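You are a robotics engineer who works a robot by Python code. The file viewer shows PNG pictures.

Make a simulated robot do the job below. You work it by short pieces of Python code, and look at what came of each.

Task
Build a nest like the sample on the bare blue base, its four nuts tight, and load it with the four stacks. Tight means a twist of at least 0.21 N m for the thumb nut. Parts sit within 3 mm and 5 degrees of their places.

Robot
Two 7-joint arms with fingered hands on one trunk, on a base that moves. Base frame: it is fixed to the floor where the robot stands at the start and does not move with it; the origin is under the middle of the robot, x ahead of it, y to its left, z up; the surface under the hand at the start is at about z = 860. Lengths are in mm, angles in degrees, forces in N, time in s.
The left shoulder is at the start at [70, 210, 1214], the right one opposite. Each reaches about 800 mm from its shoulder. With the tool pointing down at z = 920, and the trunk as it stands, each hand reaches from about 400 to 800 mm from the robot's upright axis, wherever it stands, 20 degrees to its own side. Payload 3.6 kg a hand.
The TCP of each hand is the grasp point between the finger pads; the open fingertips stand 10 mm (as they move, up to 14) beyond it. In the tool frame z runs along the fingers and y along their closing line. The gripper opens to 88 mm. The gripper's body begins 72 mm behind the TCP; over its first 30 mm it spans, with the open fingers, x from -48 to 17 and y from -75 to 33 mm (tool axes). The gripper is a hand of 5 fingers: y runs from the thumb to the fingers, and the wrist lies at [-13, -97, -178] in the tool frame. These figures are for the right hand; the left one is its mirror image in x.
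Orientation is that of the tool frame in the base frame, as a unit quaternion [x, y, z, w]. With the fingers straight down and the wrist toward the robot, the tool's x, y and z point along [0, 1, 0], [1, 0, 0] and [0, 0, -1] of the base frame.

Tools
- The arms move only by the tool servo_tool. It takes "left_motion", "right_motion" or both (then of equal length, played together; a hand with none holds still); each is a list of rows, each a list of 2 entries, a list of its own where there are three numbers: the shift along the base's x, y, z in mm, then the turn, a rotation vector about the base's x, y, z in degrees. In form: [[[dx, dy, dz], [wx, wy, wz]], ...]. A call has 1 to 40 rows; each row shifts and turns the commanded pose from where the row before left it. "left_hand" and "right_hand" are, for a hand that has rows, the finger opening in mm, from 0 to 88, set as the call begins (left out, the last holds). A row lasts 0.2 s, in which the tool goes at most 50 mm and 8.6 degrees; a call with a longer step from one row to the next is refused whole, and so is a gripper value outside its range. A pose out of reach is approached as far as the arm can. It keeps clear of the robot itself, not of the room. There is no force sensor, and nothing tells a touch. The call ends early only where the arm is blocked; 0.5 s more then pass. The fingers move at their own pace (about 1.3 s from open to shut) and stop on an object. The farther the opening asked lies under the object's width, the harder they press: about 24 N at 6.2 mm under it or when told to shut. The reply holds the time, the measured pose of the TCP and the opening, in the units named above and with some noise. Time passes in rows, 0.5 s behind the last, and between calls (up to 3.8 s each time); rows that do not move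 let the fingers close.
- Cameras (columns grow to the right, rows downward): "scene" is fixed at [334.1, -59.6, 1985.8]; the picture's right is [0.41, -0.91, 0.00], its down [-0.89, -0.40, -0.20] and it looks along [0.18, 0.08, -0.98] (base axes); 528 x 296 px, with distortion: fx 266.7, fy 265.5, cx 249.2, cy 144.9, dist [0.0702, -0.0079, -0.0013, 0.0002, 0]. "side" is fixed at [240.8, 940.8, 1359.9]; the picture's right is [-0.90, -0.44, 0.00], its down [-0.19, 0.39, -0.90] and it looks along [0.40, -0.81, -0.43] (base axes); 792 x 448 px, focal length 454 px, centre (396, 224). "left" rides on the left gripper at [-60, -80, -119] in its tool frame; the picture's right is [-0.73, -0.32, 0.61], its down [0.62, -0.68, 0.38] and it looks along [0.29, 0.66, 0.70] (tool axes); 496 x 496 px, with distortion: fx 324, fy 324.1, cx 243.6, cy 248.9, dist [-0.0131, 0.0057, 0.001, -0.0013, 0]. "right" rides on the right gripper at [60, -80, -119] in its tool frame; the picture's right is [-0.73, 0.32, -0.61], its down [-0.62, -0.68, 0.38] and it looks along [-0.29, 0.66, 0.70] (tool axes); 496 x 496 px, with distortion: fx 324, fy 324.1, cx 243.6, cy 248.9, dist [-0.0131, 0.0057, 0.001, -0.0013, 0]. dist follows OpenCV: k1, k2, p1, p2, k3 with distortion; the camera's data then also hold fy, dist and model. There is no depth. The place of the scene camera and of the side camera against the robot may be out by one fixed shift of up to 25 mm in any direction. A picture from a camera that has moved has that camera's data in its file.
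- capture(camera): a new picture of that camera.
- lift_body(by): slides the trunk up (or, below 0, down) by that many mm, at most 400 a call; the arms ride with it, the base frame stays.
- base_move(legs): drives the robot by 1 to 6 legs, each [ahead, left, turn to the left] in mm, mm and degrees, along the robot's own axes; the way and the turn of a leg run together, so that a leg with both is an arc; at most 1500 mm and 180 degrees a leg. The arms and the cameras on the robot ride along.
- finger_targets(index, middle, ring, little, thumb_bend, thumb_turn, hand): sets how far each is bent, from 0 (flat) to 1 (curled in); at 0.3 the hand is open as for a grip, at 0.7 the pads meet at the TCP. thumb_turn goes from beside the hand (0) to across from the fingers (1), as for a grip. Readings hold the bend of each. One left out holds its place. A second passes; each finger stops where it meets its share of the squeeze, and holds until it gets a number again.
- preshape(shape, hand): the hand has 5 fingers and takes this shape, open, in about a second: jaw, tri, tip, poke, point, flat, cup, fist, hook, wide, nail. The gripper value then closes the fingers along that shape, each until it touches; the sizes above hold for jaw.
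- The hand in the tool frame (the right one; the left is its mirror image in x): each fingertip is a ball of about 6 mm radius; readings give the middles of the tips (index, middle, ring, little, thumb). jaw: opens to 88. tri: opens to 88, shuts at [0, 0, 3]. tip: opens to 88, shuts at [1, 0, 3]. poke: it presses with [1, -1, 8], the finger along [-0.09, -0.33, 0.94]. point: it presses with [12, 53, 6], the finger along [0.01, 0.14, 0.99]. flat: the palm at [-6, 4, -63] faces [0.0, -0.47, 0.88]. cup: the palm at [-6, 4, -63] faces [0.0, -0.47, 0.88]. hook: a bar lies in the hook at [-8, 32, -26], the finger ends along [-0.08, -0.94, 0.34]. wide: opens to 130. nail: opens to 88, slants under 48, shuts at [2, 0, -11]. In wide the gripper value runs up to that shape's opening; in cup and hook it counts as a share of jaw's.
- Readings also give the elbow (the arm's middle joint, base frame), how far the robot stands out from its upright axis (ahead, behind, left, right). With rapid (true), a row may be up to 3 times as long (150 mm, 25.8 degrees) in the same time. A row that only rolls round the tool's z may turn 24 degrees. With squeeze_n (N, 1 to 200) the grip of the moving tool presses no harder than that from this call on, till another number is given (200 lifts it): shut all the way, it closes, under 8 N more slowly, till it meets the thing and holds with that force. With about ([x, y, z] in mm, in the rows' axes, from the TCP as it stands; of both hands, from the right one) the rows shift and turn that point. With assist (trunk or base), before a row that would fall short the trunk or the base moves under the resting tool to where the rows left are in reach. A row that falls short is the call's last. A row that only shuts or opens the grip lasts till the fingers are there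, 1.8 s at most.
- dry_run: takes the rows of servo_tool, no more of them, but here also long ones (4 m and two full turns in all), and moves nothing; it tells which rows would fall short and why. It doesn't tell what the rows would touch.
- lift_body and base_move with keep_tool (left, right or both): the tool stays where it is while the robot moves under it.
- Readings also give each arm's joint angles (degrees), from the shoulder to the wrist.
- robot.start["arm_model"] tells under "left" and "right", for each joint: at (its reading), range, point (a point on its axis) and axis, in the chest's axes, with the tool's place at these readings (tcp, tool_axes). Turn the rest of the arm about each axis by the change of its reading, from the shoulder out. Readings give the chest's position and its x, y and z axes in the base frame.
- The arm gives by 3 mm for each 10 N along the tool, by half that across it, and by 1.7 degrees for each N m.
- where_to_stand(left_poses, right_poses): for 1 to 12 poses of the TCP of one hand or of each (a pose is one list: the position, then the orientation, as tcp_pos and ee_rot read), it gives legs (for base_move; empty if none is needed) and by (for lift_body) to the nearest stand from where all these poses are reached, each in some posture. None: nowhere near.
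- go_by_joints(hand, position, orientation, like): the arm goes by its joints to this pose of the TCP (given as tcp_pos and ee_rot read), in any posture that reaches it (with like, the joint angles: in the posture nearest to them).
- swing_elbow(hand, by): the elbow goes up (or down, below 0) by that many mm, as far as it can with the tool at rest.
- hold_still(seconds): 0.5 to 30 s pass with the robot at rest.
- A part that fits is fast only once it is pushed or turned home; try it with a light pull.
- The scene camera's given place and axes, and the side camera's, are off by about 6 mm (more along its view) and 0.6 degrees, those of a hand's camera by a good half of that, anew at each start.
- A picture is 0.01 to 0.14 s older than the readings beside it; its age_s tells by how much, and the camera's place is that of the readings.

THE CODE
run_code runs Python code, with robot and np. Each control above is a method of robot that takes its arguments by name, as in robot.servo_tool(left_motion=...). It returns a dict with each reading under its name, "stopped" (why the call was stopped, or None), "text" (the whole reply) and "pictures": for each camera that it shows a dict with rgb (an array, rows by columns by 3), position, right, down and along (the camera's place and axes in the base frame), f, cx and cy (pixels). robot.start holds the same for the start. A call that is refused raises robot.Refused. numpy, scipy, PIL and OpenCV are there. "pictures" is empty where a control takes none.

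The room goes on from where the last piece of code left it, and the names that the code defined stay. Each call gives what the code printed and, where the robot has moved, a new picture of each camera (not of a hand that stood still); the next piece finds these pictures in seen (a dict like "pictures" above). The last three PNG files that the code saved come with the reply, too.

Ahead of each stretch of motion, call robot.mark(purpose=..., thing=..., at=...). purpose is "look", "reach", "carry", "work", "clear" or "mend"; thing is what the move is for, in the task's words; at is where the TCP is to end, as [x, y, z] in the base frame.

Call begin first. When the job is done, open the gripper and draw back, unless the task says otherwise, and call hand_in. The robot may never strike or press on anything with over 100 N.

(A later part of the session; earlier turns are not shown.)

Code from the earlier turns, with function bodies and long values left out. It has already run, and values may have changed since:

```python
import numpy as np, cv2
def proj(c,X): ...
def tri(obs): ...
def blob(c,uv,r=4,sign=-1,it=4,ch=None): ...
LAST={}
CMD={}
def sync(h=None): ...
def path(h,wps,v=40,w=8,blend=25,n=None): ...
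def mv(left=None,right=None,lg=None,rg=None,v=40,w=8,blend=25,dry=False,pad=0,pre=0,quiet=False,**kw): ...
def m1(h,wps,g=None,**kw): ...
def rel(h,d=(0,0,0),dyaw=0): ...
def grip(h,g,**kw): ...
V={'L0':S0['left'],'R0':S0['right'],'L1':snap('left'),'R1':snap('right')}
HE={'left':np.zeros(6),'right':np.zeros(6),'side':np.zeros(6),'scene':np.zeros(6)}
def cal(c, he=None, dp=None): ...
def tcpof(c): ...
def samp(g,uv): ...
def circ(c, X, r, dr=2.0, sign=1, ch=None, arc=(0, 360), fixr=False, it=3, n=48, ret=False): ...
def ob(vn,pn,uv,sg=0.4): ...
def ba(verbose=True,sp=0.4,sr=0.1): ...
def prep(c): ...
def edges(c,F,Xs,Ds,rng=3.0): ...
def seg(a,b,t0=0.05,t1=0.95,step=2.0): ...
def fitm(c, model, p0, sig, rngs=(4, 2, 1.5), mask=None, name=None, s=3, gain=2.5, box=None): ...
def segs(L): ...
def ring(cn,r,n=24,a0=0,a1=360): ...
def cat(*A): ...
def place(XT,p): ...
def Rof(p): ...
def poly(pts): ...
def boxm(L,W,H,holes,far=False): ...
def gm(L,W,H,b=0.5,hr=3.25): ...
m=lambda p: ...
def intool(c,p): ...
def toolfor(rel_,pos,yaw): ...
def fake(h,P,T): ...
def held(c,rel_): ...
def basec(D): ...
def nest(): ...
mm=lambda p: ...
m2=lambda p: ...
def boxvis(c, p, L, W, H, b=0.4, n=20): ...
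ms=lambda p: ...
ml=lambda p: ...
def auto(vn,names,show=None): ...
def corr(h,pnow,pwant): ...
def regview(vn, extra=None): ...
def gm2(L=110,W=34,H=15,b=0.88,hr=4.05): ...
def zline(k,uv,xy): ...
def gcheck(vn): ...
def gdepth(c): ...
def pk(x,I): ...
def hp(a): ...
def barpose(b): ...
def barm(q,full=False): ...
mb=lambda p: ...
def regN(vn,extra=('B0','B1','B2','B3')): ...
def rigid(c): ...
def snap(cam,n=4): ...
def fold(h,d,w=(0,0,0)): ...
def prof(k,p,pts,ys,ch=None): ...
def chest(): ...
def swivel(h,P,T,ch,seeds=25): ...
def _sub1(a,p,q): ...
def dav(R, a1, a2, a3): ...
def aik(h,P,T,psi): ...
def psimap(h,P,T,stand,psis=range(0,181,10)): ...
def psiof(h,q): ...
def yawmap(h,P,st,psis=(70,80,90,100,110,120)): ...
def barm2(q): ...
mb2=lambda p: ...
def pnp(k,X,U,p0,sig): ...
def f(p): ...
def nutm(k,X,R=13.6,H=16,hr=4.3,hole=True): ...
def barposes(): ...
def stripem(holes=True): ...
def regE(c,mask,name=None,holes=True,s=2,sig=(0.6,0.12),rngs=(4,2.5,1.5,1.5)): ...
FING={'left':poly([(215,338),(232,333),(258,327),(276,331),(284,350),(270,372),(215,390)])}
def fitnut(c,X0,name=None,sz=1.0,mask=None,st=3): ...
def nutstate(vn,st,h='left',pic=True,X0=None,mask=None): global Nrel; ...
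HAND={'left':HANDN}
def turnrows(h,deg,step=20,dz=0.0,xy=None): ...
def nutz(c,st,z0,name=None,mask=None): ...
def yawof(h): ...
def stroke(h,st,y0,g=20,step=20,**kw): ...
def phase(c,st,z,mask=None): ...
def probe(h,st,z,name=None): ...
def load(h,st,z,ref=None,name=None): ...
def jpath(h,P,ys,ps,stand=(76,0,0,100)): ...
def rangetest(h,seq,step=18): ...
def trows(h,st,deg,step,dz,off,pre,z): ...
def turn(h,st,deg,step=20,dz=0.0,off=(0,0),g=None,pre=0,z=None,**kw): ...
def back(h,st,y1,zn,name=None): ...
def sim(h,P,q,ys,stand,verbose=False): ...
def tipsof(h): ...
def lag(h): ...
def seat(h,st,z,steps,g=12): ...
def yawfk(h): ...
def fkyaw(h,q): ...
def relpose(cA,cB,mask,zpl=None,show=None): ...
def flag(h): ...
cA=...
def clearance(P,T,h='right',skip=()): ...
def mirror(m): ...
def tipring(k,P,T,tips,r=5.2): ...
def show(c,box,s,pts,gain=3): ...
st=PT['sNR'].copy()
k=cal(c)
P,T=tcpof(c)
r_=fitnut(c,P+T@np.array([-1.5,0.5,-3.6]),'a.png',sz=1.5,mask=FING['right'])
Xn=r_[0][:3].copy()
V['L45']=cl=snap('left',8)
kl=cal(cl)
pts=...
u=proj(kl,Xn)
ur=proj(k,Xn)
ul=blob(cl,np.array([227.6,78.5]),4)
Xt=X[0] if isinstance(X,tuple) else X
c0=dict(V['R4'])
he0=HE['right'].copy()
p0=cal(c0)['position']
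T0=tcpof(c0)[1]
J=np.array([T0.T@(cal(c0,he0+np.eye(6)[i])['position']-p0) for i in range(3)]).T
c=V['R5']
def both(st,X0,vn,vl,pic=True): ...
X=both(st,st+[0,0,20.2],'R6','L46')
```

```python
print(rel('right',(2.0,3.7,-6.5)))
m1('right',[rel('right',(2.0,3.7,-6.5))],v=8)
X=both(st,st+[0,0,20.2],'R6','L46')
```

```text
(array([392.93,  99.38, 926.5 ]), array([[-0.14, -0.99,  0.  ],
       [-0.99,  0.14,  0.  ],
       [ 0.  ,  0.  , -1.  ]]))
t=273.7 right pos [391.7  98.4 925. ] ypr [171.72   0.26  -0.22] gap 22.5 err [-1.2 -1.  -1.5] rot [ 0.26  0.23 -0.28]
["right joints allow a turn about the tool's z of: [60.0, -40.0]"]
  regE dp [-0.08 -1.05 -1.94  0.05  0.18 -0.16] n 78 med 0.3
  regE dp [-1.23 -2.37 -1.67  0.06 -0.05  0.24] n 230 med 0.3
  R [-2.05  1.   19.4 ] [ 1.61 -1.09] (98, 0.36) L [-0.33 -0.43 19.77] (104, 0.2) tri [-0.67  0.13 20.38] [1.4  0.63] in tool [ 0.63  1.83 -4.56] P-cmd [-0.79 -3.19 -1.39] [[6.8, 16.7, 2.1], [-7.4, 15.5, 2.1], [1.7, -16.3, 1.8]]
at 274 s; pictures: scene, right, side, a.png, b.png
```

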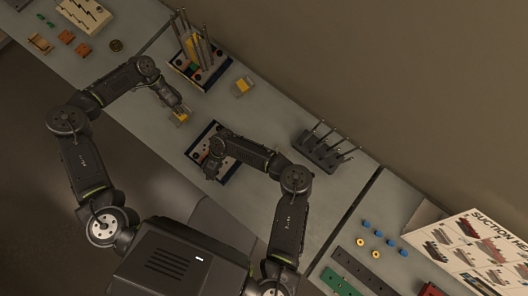

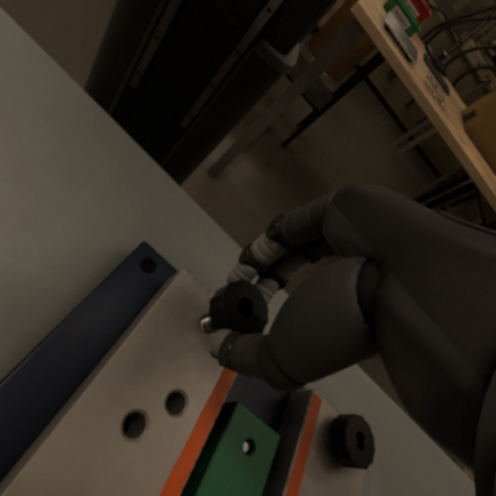

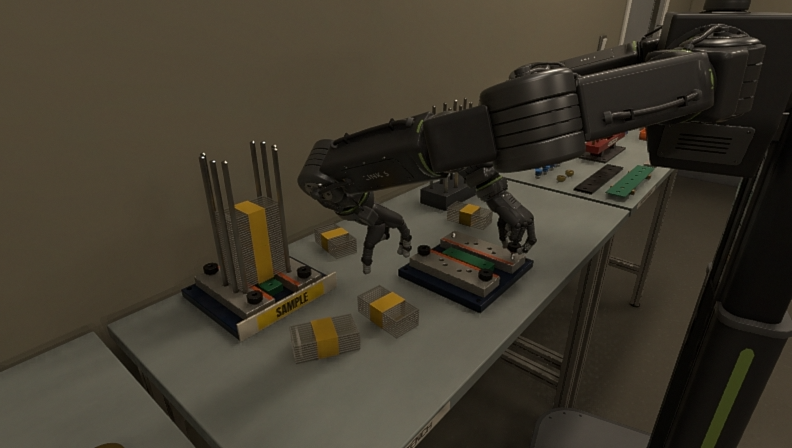

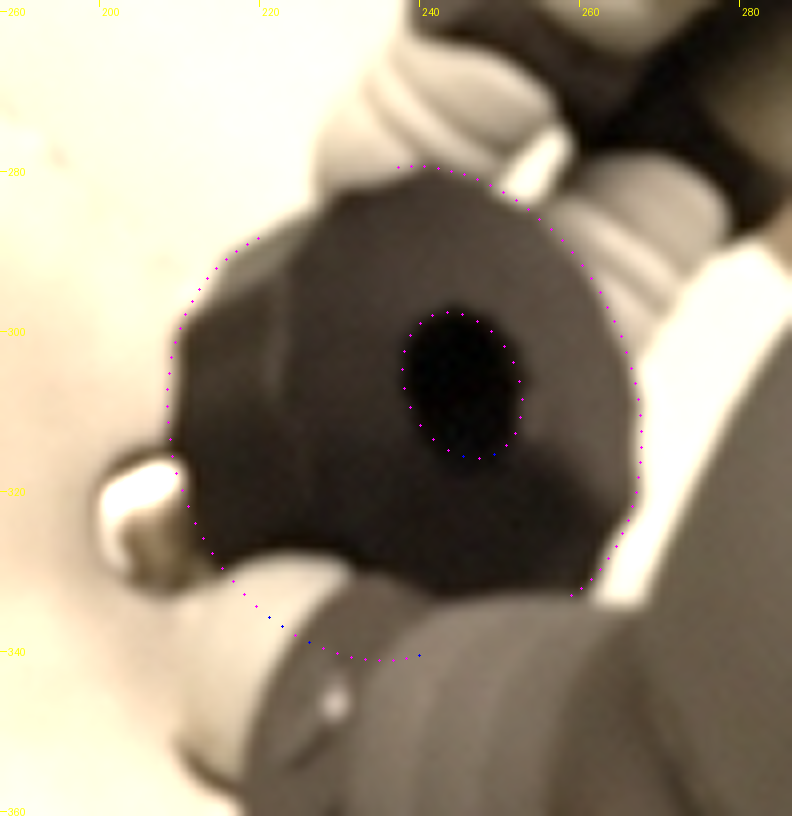

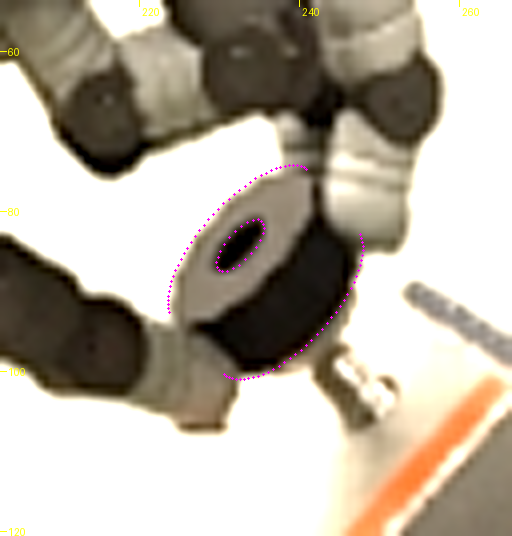

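```python
offR=np.array([0.4,1.8,0]); T=CMD['right'][1]
Pact=X-T@np.array([0.4,1.8,-4.4]); fold('right',Pact-CMD['right'][0]); print(CMD['right'][0]-st)
Pn=st-T@offR; Pn[2]=917.8-4.4
m1('right',[(np.r_[Pn[:2],921.5],T),(Pn,T)],v=4)
X=both(st,st+[0,0,10],'R7','L47')
for e_ in (30,20,10): rangetest('right',[e_,172],18)
```

```text
[ 1.17  0.28 15.98]
t=274.8 right pos [392.3  98.2 914.6] ypr [171.81   0.26  -0.23] gap 22.8 err [-0.5  2.4  1.2] rot [ 0.26  0.23 -0.19]
["right joints allow a turn about the tool's z of: [60.0, -40.0]"]
  regE dp [-0.69 -1.75 -1.48  0.34 -0.   -0.24] n 77 med 0.29
  regE dp [-1.25 -1.41 -0.83  0.13 -0.06  0.27] n 222 med 0.28
  R [-0.89  1.03  8.39] [0.65 0.32] (99, 0.31) L [ 0.78 -0.43  9.86] (104, 0.15) tri [ 0.57 -0.22 10.15] [0.67 0.32] in tool [ 1.76  1.28 -6.24] P-cmd [ 0.24  1.25 -0.17] [[6.5, 18.6, 2.2], [-7.4, 15.5, 2.1], [1.7, -16.3, 1.8]]
[30, 172] 18 every row is in reach
[20, 172] 18 every row is in reach
[10, 172] 18 every row is in reach
at 275 s; pictures: scene, right, side, a.png, b.png
```

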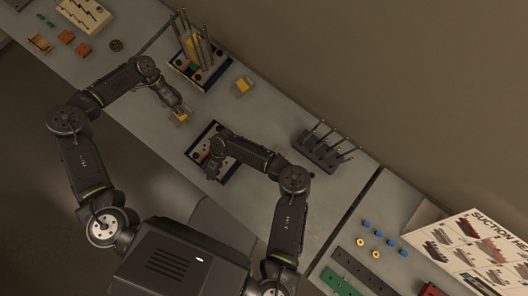

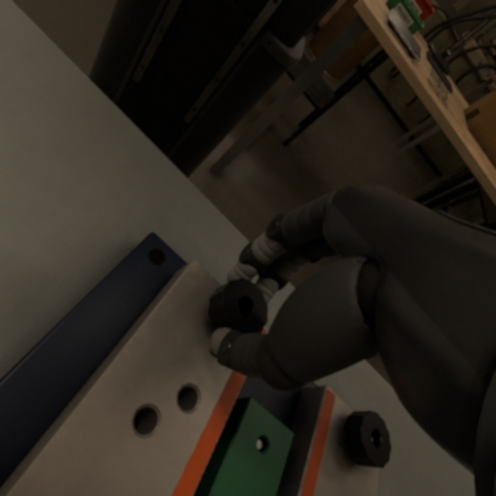

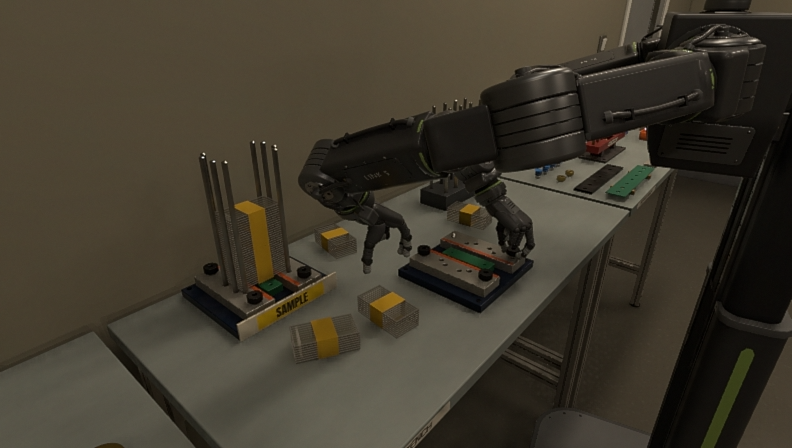

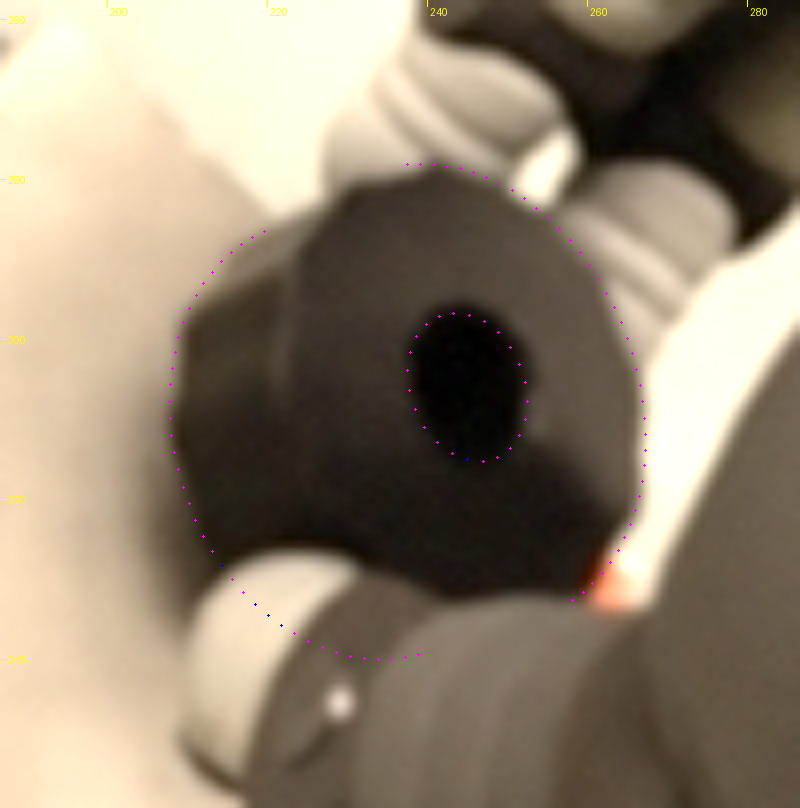

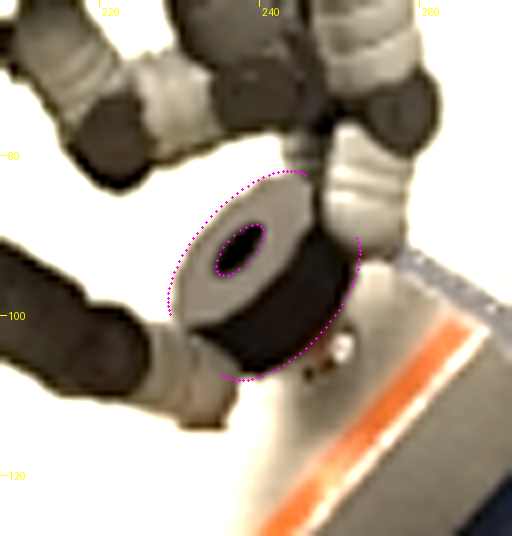

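```python
robot.mark(purpose='work',thing='near-right thumb nut',at=[float(st[0]),float(st[1]),913])
rd=turn('right',st,10-yawof('right'),step=12,dz=-0.6,off=offR[:2]); print(rd['right_joint angles'])
X=both(st,st+[0,0,9.6],'R8','L48')
```

```text
t=278.4 right pos [391.   95.7 915. ] ypr [9.98 0.37 0.46] gap 22.0 err [1.8 0.7 2.2] rot [ 0.51 -0.28 -0.02]
[88.3, -11.9, -128.9, 115.6, 38.5, -81.1, 136.1]
  regE dp [-1.24 -1.04  1.39 -0.27  0.32 -0.03] n 161 med 0.41
  regE dp [-1.07 -2.44 -1.85 -0.06 -0.15  0.02] n 224 med 0.21
  R [ 1.51 -0.91  9.35] [ 1.23 -0.41] (88, 0.3) L [ 0.63 -1.22  8.81] (104, 0.19) tri [ 1.08 -0.61  9.43] [0.75 0.27] in tool [-0.37  2.39 -3.04] P-cmd [0.35 0.06 2.89] [[6.5, 16.8, 2.7], [-6.6, 16.1, 3.1], [0.7, -17.3, 1.9]]
at 278 s; pictures: scene, right, side, a.png, b.png
```

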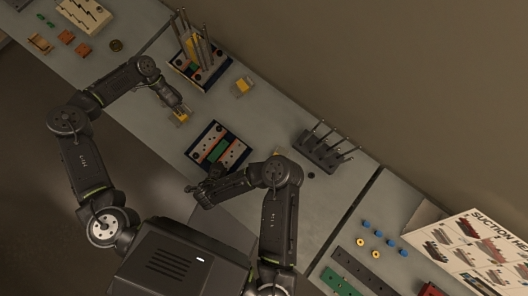

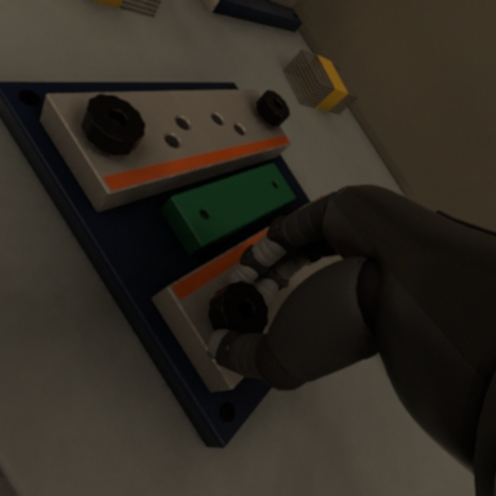

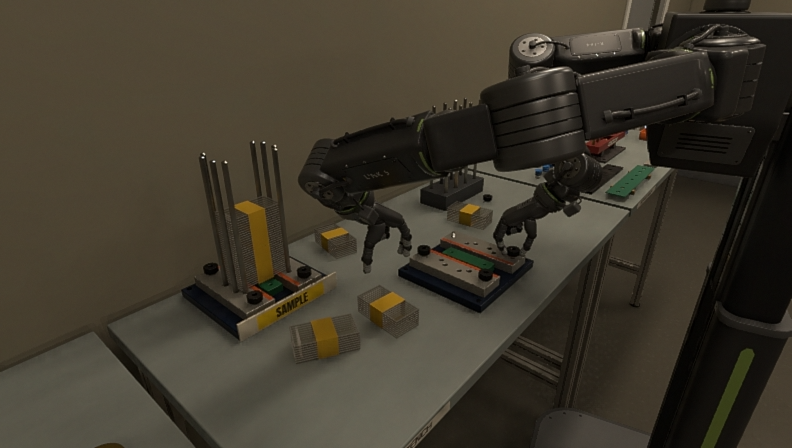

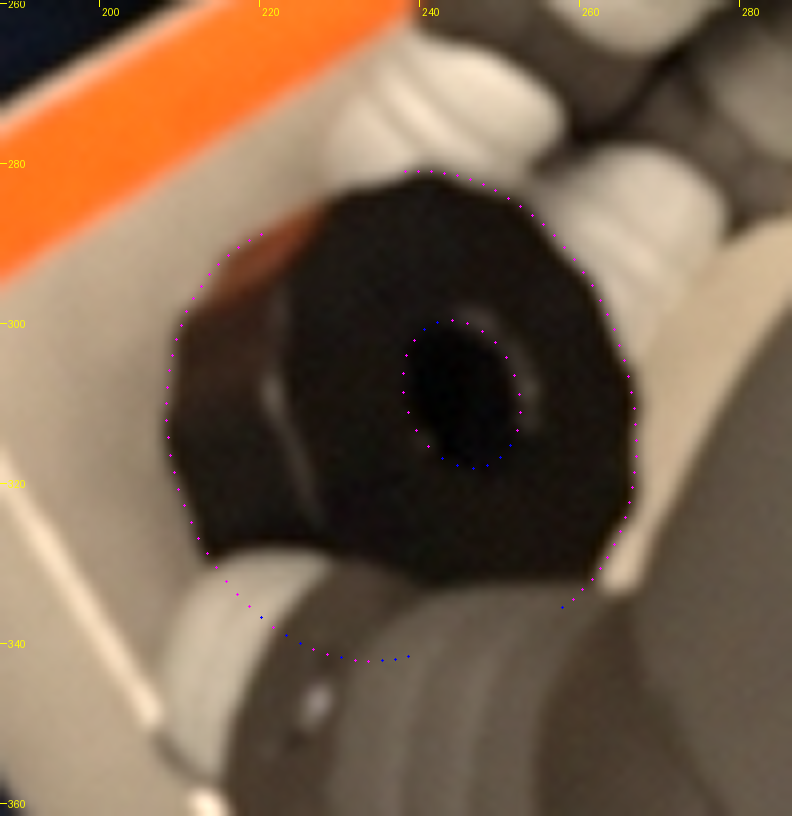

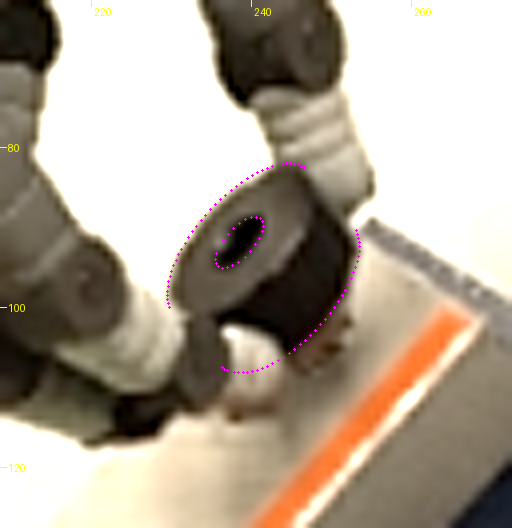

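```python
def lz(st,z0,name=None):
    cl=snap('left',8); regE(cl,HAND['left'],sig=(1.5,0.2)); kl=cal(cl); V['Ll']=cl
    r2=fitnut(cl,np.r_[st[:2],z0],name,sz=1.0,st=0.3); z,e=zline(kl,proj(kl,r2[0][:3]),st); print('  left z %.2f'%z,e,r2[2]); return z
def backR(st,y1,zn,vn,name=None):
    turn('right',st,y1-yawof('right'),step=22,g=40,pre=2,z=zn-2.8)
    V[vn]=c=snap('right',8); regE(c,HAND['right'],sig=(1.5,0.25),rngs=(5,3,2,1.5)); z=nutz(c,st,zn,name); e=tcpof(c)[0]-CMD['right'][0]
    r_=fitnut(c,np.r_[st[:2],z],None,sz=2.0); print('  phase',phase(c,st,z),'hand-cmd',e,'free fit in tool',intool(c,np.r_[r_[0][:3],0,0,0])[0],LAST['rd']['right_joint angles'])
    return z,e
z,e=backR(st,176,918.7,'R9','a.png'); zl=lz(st,918.7,'b.png')
```

```text
t=282.1 right pos [391.9  97.1 917.7] ypr [175.87   0.24   0.09] gap 40.5 err [1.  1.4 1.8] rot [-0.07  0.25 -0.13]
  regE dp [-0.68 -2.73 -1.11  0.3   0.16 -0.25] n 75 med 0.28
  nut top z 918.80 [-0.17 -0.49] (104, 0.31) in tool [ 0.82  0.83 -2.16]
  phase (14.7, 0.27) hand-cmd [0.87 0.77 0.74] free fit in tool [-0.6   2.35  0.34] [85.5, -7.8, -122.1, 78.2, -46.0, 64.8, 70.0]
  regE dp [-1.23 -1.66 -1.32  0.18 -0.12  0.15] n 226 med 0.2
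  left z 918.65 [ 0.67 -0.58] (104, 0.11)
at 282 s; pictures: scene, right, side, a.png, b.png
```

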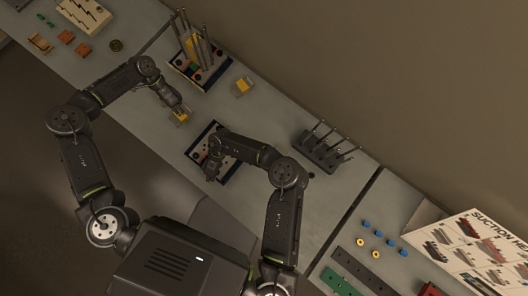

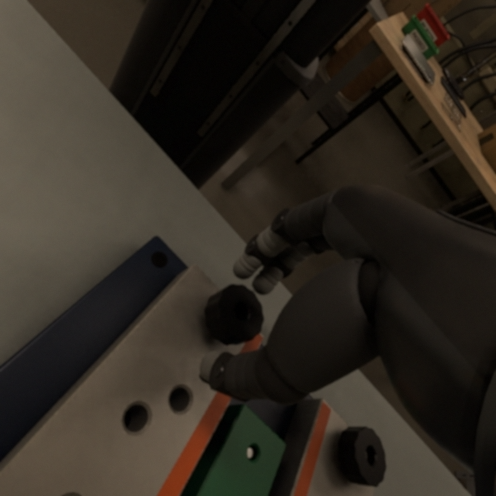

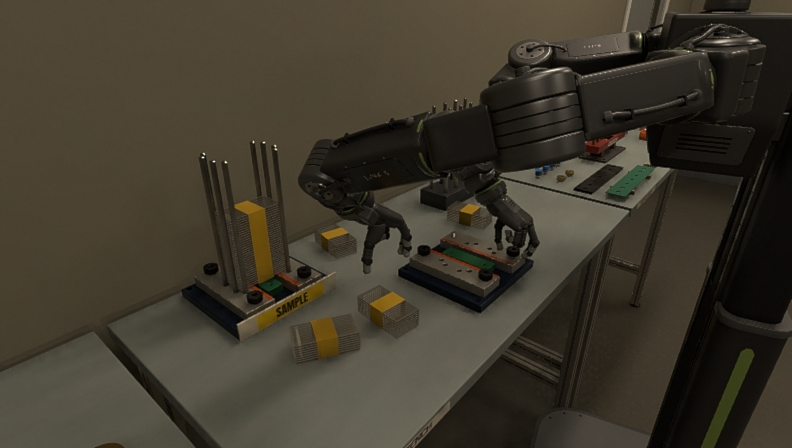

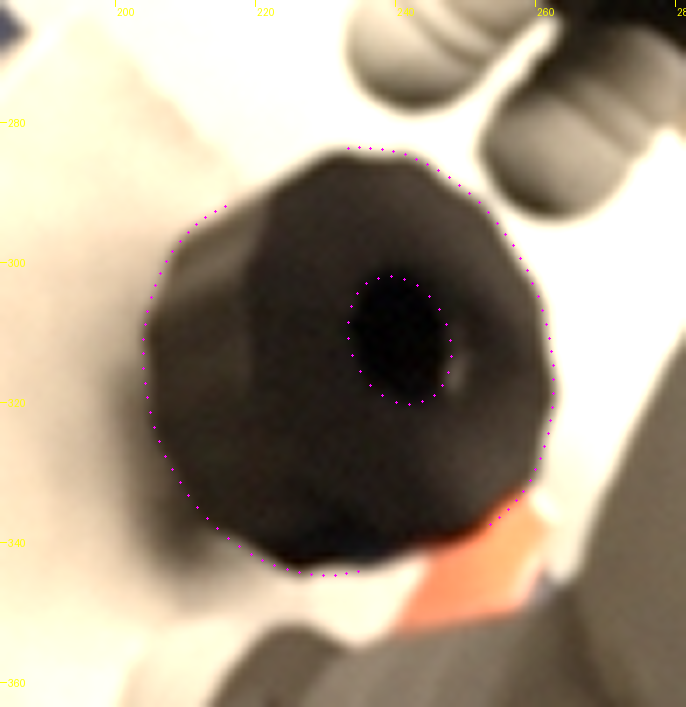

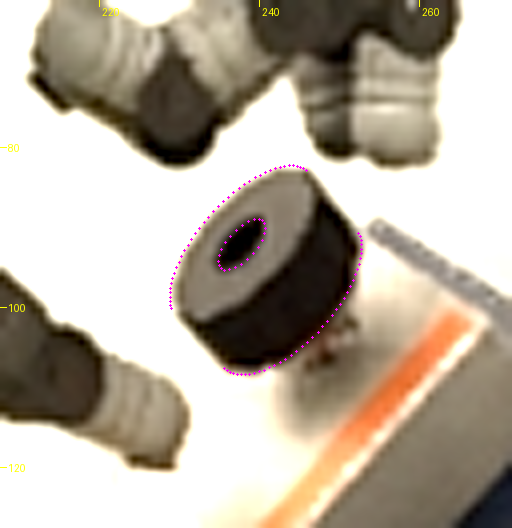

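```python
fold('right',0.7*e); z=918.75
for i in range(3):
    stroke('right',st,16); print(tipsof('right'),flag('right'),LAST['rd']['right_joint angles'])
    V['Rb%d'%i]=snap('right',8)
    zm,e=backR(st,176,z-0.556,'Ra%d'%i,'a.png'); zl=lz(st,z-0.556); z=z-0.556+0.3*np.clip((zm+zl)/2-(z-0.556),-.5,.5); print('z',z)
    if np.abs(e).max()<2.5: fold('right',0.4*e)
```

```text
t=285.8 right pos [391.2  98.3 917. ] ypr [16.1 -0.   0. ] gap 22.0 err [0.3 2.6 1.2] rot [0.  0.  0.1]
[[7.6, 15.1, 3.1], [-8.3, 17.0, 3.2], [0.5, -17.4, 1.5]] -0.01 [85.3, -7.1, -126.1, 117.0, 33.9, -81.0, 126.8]
t=289.6 right pos [390.7  98.2 916.8] ypr [176.11  -0.08  -0.08] gap 39.7 err [-0.2  2.5  1.4] rot [ 0.08 -0.08  0.11]
  regE dp [-0.41 -1.88 -0.79  0.11  0.28 -0.21] n 75 med 0.42
  nut top z 918.30 [-0.17 -0.4 ] (102, 0.32) in tool [ 0.71  0.39 -2.76]
  phase (15.5, 0.26) hand-cmd [0.42 0.69 0.14] free fit in tool [-0.3   1.57 -0.9 ] [87.9, -9.9, -126.6, 78.1, -40.9, 61.6, 66.8]
  regE dp [-0.95 -2.17 -1.61  0.16 -0.1   0.1 ] n 230 med 0.29
  left z 918.10 [ 0.62 -0.53] (104, 0.11)
z 918.1957999999786
t=293.0 right pos [390.3  97.7 916.6] ypr [16.1   0.18  0.14] gap 21.9 err [-0.6  2.   1.7] rot [ 0.18 -0.14  0.1 ]
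[[8.0, 15.6, 2.7], [-7.7, 17.5, 3.4], [1.6, -16.6, 2.1]] 0.02 [84.3, -7.0, -126.7, 116.6, 32.8, -81.1, 126.9]
t=296.8 right pos [391.4  96.  914.4] ypr [175.95   0.32   0.01] gap 40.8 err [ 0.5  0.3 -0.4] rot [ 0.01  0.32 -0.05]
  regE dp [-0.65 -2.32 -1.05  0.22  0.15 -0.28] n 73 med 0.26
  nut top z 917.75 [-0.04 -0.16] (98, 0.39) in tool [ 0.18 -0.81 -3.65]
  phase (15.3, 0.28) hand-cmd [-0.82  0.25 -0.74] free fit in tool [-0.98  0.84 -1.21] [87.8, -9.9, -126.6, 77.9, -40.6, 61.9, 66.8]
  regE dp [-0.94 -1.24 -0.8   0.22 -0.12  0.08] n 223 med 0.22
  left z 917.70 [ 0.46 -0.4 ] (104, 0.1)
z 917.6653599999638
t=300.6 right pos [391.2  96.2 915. ] ypr [15.94  0.11  0.23] gap 20.8 err [0.3 0.5 1.1] rot [ 0.25 -0.05 -0.06]
[[8.0, 15.3, 2.3], [-8.3, 15.7, 3.1], [1.0, -17.4, 3.6]] -0.01 [84.7, -7.1, -126.5, 116.7, 33.3, -81.0, 126.9]
t=304.3 right pos [391.2  96.7 915.4] ypr [175.87   0.16   0.17] gap 39.2 err [0.3 1.  1.1] rot [-0.16  0.17 -0.13]
  regE dp [ 0.35 -1.81 -1.36  0.15  0.15 -0.32] n 72 med 0.27
  nut top z 917.15 [-0.14 -0.39] (96, 0.36) in tool [-0.11  0.34 -3.47]
  phase (19.1, 0.28) hand-cmd [ 0.31 -0.13 -0.63] free fit in tool [-1.33  1.88 -1.22] [88.1, -9.8, -126.6, 78.2, -40.5, 61.7, 66.9]
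  regE dp [-0.8  -1.51 -0.99  0.21 -0.09  0.08] n 226 med 0.21
  left z 917.15 [ 0.55 -0.48] (104, 0.11)
z 917.1215519999536
at 304 s; pictures: scene, right, side, a.png
```

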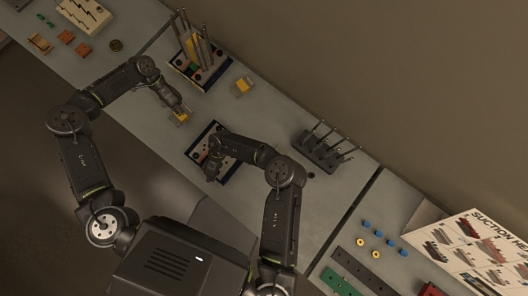

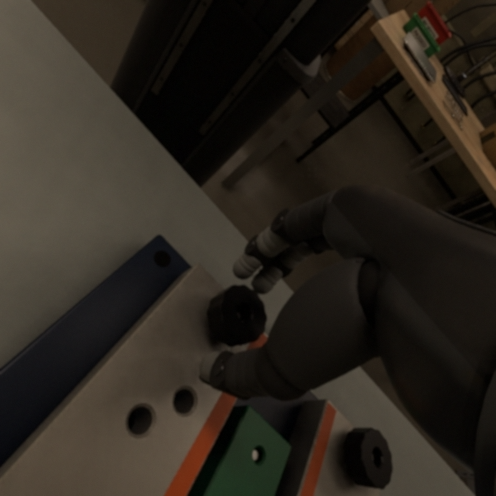

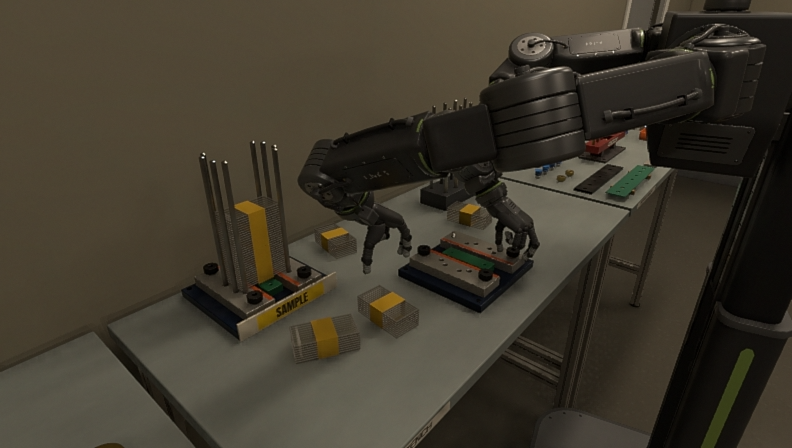

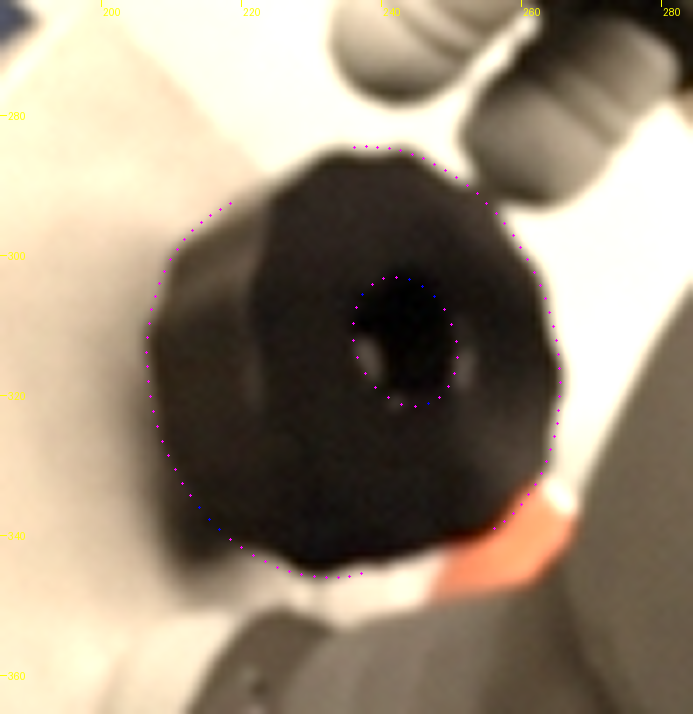

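```python
z=917.15
for i in range(3,6):
    stroke('right',st,16); print(tipsof('right'),flag('right'))
    V['Rb%d'%i]=snap('right',8)
    zm,e=backR(st,176,z-0.53,'Ra%d'%i,'a.png'); zl=lz(st,z-0.53); z=z-0.53+0.5*np.clip((zm+zl)/2-(z-0.53),-.5,.5); print('z',z)
    if np.abs(e).max()<2.5: fold('right',0.4*e)
```

```text
t=307.7 right pos [391.2  96.7 915.2] ypr [15.94 -0.09 -0.07] gap 21.4 err [0.3 1.  1.7] rot [-0.09  0.07 -0.06]
[[6.2, 16.4, 2.8], [-7.0, 15.8, 3.5], [-0.9, -17.9, 2.3]] 0.02
t=311.5 right pos [391.7  97.7 913.1] ypr [175.95   0.09  -0.24] gap 40.1 err [ 0.8  2.  -0.7] rot [ 0.25  0.07 -0.05]
  regE dp [-0.53 -1.82 -1.65  0.2   0.17 -0.17] n 72 med 0.3
  nut top z 916.45 [-0.23 -0.56] (93, 0.4) in tool [ 0.36  0.02 -4.35]
  phase (23.2, 0.29) hand-cmd [ 0.04  0.4  -1.71] free fit in tool [-0.85  1.64 -1.91] [87.5, -9.8, -126.7, 77.9, -41.1, 61.5, 66.7]
  regE dp [-1.16 -1.57 -1.26  0.17 -0.12  0.13] n 225 med 0.21
  left z 916.65 [ 0.59 -0.53] (104, 0.15)
z 916.5849999999652
t=315.1 right pos [391.   96.  912.7] ypr [16.01 -0.02 -0.16] gap 22.4 err [0.1 0.3 0.2] rot [-0.16 -0.02  0.01]
[[6.3, 16.6, 3.0], [-6.8, 17.3, 3.4], [1.2, -19.6, 2.3]] 0.05
t=318.7 right pos [391.1  96.1 912.3] ypr [175.95   0.32   0.01] gap 40.1 err [ 0.2  0.4 -1. ] rot [ 0.01  0.32 -0.05]
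  regE dp [ 0.42 -1.29 -1.38  0.26  0.12 -0.35] n 72 med 0.24
  nut top z 916.00 [-0.23 -0.52] (93, 0.35) in tool [ 0.17  0.16 -3.37]
  phase (20.2, 0.28) hand-cmd [ 0.15  0.18 -0.63] free fit in tool [-1.17  1.49 -1.  ] [87.4, -9.8, -126.6, 77.6, -40.9, 61.9, 66.6]
  regE dp [-1.01 -1.84 -1.5   0.16 -0.13  0.07] n 227 med 0.29
  left z 916.05 [ 0.53 -0.48] (104, 0.11)
z 916.0399999999481
t=322.4 right pos [391.   96.1 912.4] ypr [15.85  0.14 -0.18] gap 23.0 err [ 0.1  0.4 -0. ] rot [-0.14 -0.18 -0.15]
[[7.4, 16.1, 2.9], [-8.2, 17.2, 3.3], [1.4, -17.7, 1.5]] -0.16
t=326.1 right pos [390.3  97.1 912.8] ypr [175.79   0.32   0.01] gap 39.4 err [-0.6  1.4  0.1] rot [ 0.01  0.32 -0.21]
  regE dp [-1.14 -1.91 -1.77  0.16  0.14 -0.27] n 72 med 0.26
  nut top z 915.65 [-0.1 -0.3] (91, 0.34) in tool [ 0.25 -0.33 -3.42]
  phase (19.4, 0.25) hand-cmd [-0.35  0.29 -0.48] free fit in tool [-0.91  1.2  -1.12] [87.6, -9.9, -126.7, 77.7, -40.6, 61.8, 66.7]
  regE dp [-0.41 -0.77 -0.06  0.3  -0.06 -0.04] n 224 med 0.2
  left z 915.75 [ 0.19 -0.14] (104, 0.19)
z 915.6049999999397
at 326 s; pictures: scene, side, a.png
```

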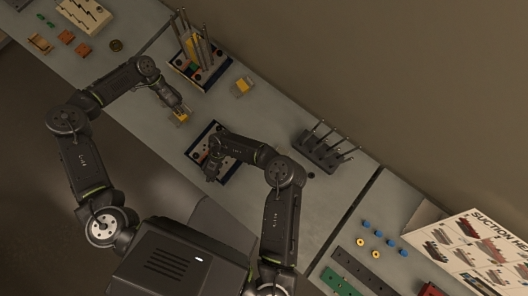

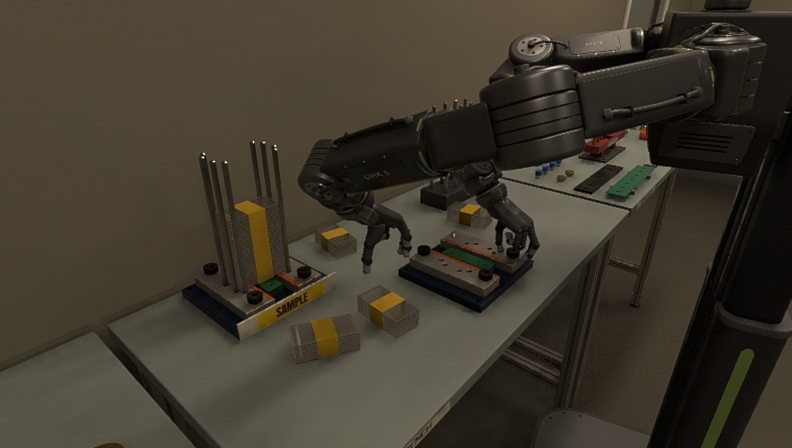

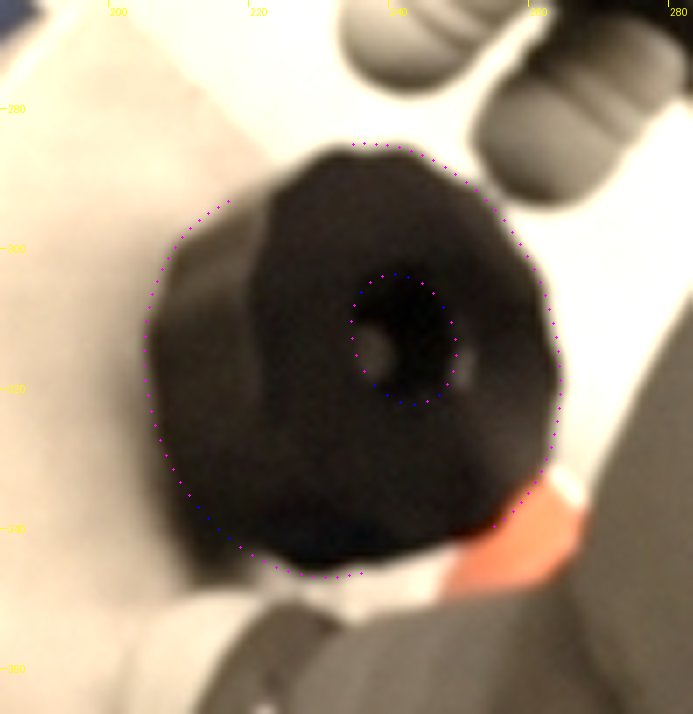

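```python
stroke('right',st,16); print(tipsof('right'),flag('right'))
zm,e=backR(st,176,z-0.53,'Ra6','a.png'); zl=lz(st,z-0.53); z=z-0.53+0.5*np.clip((zm+zl)/2-(z-0.53),-.5,.5); print('z',z,'unloaded lag',flag('right'))
if np.abs(e).max()<2.5: fold('right',0.4*e)
def seatR(h,st,z,steps,g=16,off=(0,0),first=True,thr=0.33):
    global cA
    for i,d in enumerate(steps):
        rd=turn(h,st,d,step=14,g=g,dz=d/360*1.25,pre=2 if (i==0 and first) else 0,off=off); z+=d/360*1.25
        t_=tipsof(h); l=flag(h); cA=c=snap(h,6); regE(c,HAND[h],sig=(1.5,0.25),rngs=(5,3,2,1.5)); ph=phase(c,st,max(z,914.45),FING[h]); y=yawof(h)
        print('  >> yaw',round(y),'lag',l,'phase',ph,'rel',round((ph[0]-y)%30,1),t_,'hand-st',tcpof(c)[0]-st)
        if l>thr or abs(t_[2][0])>4: return True
    return False
print(seatR('right',st,z,[-80,-40,-40]))
```

```text
t=329.6 right pos [390.1  97.8 914.7] ypr [16.1   0.11  0.23] gap 20.9 err [-0.8  2.1  2.8] rot [ 0.25 -0.05  0.1 ]
[[6.8, 16.1, 2.6], [-7.2, 17.4, 3.5], [0.9, -16.8, 2.3]] 0.11
t=333.4 right pos [392.9  97.9 912.5] ypr [175.79   0.16   0.17] gap 38.5 err [2.  2.2 0.2] rot [-0.16  0.17 -0.21]
  regE dp [ 0.02 -1.53 -1.81  0.29  0.15 -0.26] n 71 med 0.23
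  nut top z 914.90 [-0.18 -0.45] (93, 0.39) in tool [ 0.47 -0.2  -3.68]
  phase (10.2, 0.27) hand-cmd [-0.18  0.5  -1.05] free fit in tool [-0.54  1.17 -1.74] [87.2, -9.8, -126.6, 77.6, -41.3, 61.7, 67.0]
  regE dp [-0.99 -2.5  -2.21  0.11 -0.1   0.09] n 225 med 0.2
  left z 914.90 [ 0.75 -0.68] (104, 0.19)
z 914.9874999999358 unloaded lag -0.24
t=336.9 right pos [391.5  98.1 912.7] ypr [95.96  0.01  0.11] gap 20.0 err [0.6 2.4 1.1] rot [-0.01  0.11 -0.04]
  regE dp [-0.75 -1.85 -1.37 -0.08  0.04 -0.2 ] n 92 med 0.45
  >> yaw 96 lag -0.0 phase (10.7, 0.18) rel 4.7 [[7.4, 15.3, 2.2], [-8.0, 14.9, 3.4], [0.3, -18.1, 2.9]] hand-st [1.36 0.12 2.47]
Traceback (most recent call last):
  File "code134", line 12, in <module>
    print(seatR('right',st,z,[-80,-40,-40]))
          ~~~~~^^^^^^^^^^^^^^^^^^^^^^^^^^^^
  File "code134", line 7, in seatR
    rd=turn(h,st,d,step=14,g=g,dz=d/360*1.25,pre=2 if (i==0 and first) else 0,off=off); z+=d/360*1.25
  File "code91", line 16, in turn
    else: raise RuntimeError('no clean turn: '+t)
          ^^^^^^^^^^^^^^^^^^^^^^^^^^^^^^^^^^^^^^^
RuntimeError: no clean turn: right hand would fall short: row 8 (row 8: joint 5, 6, 7 at its end (1 is at the shoulder); short by 2.0 mm and 5.0 degrees; another posture of the arm reaches the last pose; with assist the robot looks for a place from which the rows are in reach)
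right fingertips at the last pose, as now bent (base frame): [[393.0, 114.0, 910.0], [406.0, 105.0, 910.0], [406.0, 82.0, 967.0], [414.0, 75.0, 971.0], [380.0, 82.0, 910.0]]
at 337 s; pictures: scene, right, side, a.png
```

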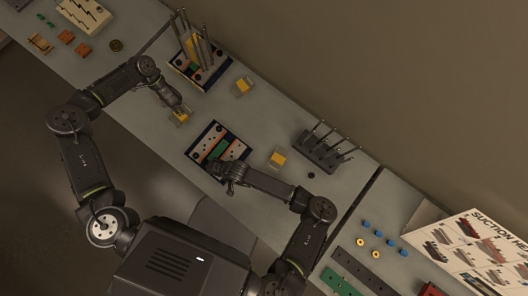

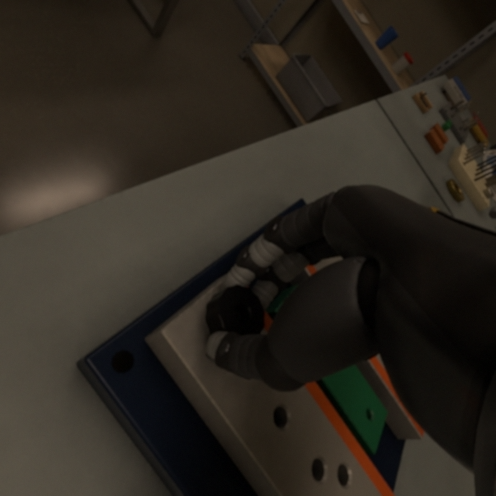

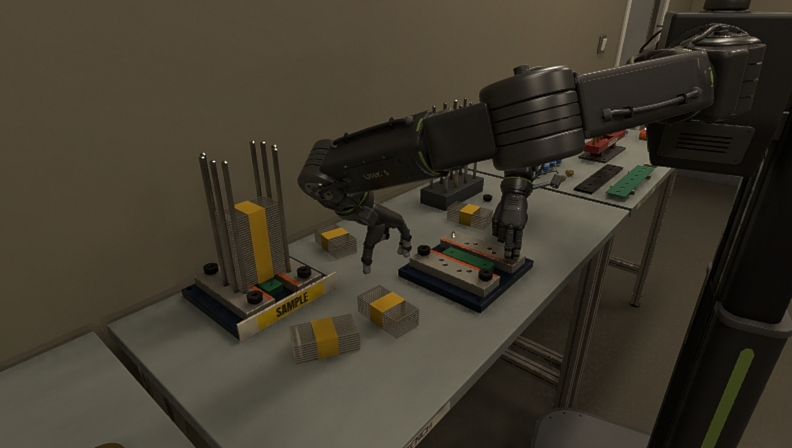

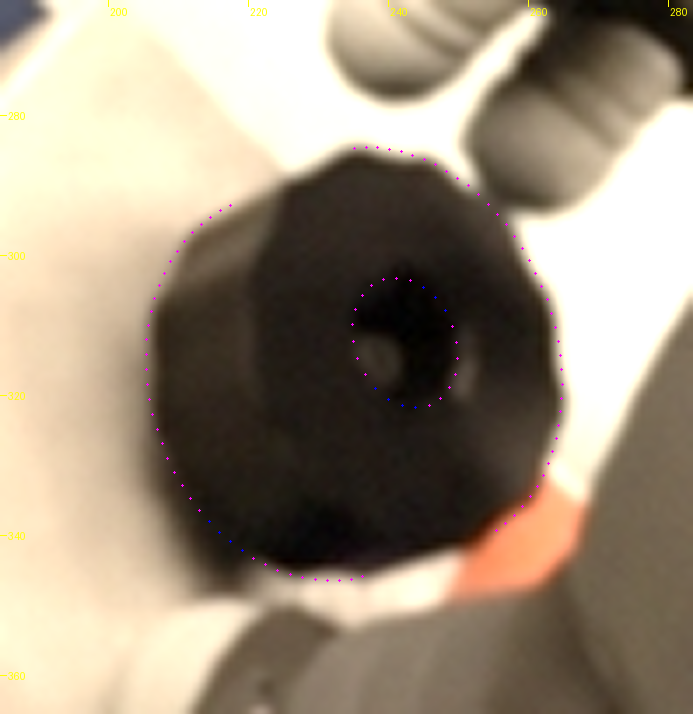

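```python
print(LAST['rd']['right_joint angles'],psiof('right',LAST['rd']['right_joint angles']))
for seq,s in [([76],10),([66],15),([56],20),([56],14),([36],20),([16],20),([176],20),([176,100],20),([176,16],20)]:
    rangetest('right',seq,s)
```

```text
[54.7, 20.5, -91.3, 109.6, -121.2, 51.6, 172.3] 69.88031325444533
[76] 10 every row is in reach
[66] 15 every row is in reach
[56] 20 right hand would fall short: row 2 (row 2: joint 5, 6, 7 at its end (1 is at the shoulder); short by 2.0 mm and 8.0 degrees; another posture of the ar
[56] 14 right hand would fall short: row 3 (row 3: joint 5, 6, 7 at its end (1 is at the shoulder); short by 2.0 mm and 8.0 degrees; another posture of the ar
[36] 20 right hand would fall short: row 2, 3 (row 2: joint 5, 6, 7 at its end (1 is at the shoulder); short by 2.0 mm and 8.0 degrees; another posture of the
[16] 20 right hand would fall short: row 2, 3, 4 (row 2: joint 5, 6, 7 at its end (1 is at the shoulder); short by 2.0 mm and 8.0 degrees; another posture of 
[176] 20 every row is in reach
[176, 100] 20 every row is in reach
[176, 16] 20 right hand would fall short: row 11, 12, 13 (row 11: joint 5, 6, 7 at its end (1 is at the shoulder); short by 2.0 mm and 8.0 degrees; another posture
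at 337 s; pictures: scene, side
```

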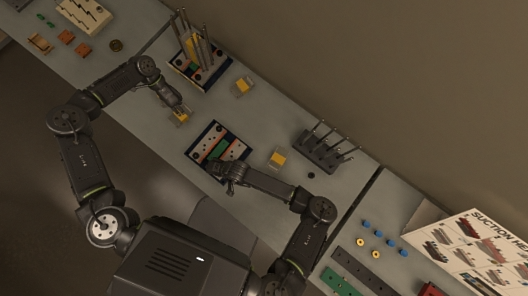

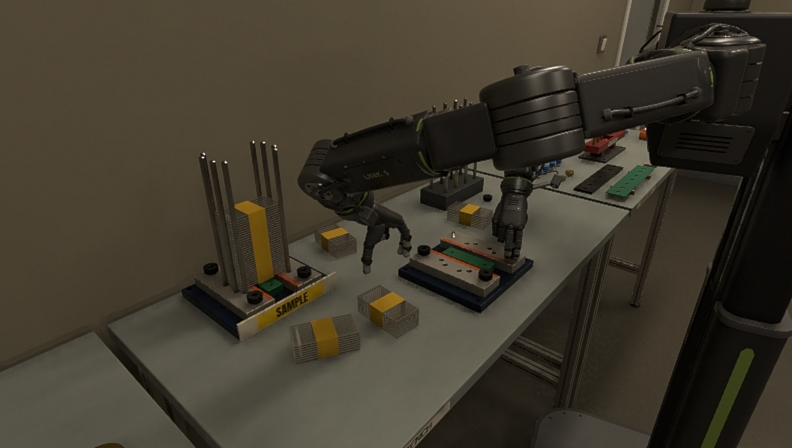

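```python
z=914.68
zm,e=backR(st,176,z,'Ra7','a.png'); zl=lz(st,z); print('unloaded lag',flag('right')); rangetest('right',[100],14)
if np.abs(e).max()<2.5: fold('right',0.5*e)
print(seatR('right',st,z,[-38,-38],g=14,thr=0.2))
```

```text
t=339.9 right pos [391.6  95.9 913.2] ypr [176.19   0.33  -0.15] gap 39.5 err [0.7 0.2 1.3] rot [0.17 0.32 0.19]
  regE dp [-1.28 -0.4  -1.22  0.24  0.14 -0.27] n 71 med 0.27
  nut top z 914.65 [-0.23 -0.62] (95, 0.32) in tool [-0.28  0.45 -3.27]
  phase (11.7, 0.28) hand-cmd [ 0.41 -0.29 -0.51] free fit in tool [-1.43  1.61 -1.29] [69.3, -1.4, -102.1, 77.7, -70.5, 79.3, 78.7]
  regE dp [-1.19 -2.45 -2.33  0.07 -0.14  0.13] n 226 med 0.29
  left z 914.60 [ 0.78 -0.68] (104, 0.19)
unloaded lag 0.2
[100] 14 every row is in reach
t=342.3 right pos [391.5  95.9 913. ] ypr [137.9    0.15   0.06] gap 18.3 err [0.6 0.2 1.5] rot [ 0.06  0.15 -0.1 ]
  regE dp [-0.42 -1.91 -1.85  0.06  0.02 -0.08] n 98 med 0.51
  >> yaw 138 lag 0.0 phase (1.3, 0.22) rel 13.3 [[8.2, 15.8, 2.9], [-8.3, 16.7, 3.0], [-0.3, -16.7, 1.9]] hand-st [ 0.83 -0.54  1.84]
t=343.8 right pos [391.5  96.9 912.3] ypr [99.98 -0.1   0.12] gap 19.3 err [0.6 1.2 0.9] rot [-0.12  0.1  -0.02]
  regE dp [-0.   -1.13 -1.35  0.07  0.01 -0.17] n 96 med 0.34
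  >> yaw 100 lag 0.04 phase (20.9, 0.16) rel 10.9 [[8.0, 15.3, 3.2], [-8.3, 16.7, 3.0], [-0.3, -16.7, 1.9]] hand-st [ 0.77 -0.57  1.38]
False
at 344 s; pictures: scene, right, side, a.png
```

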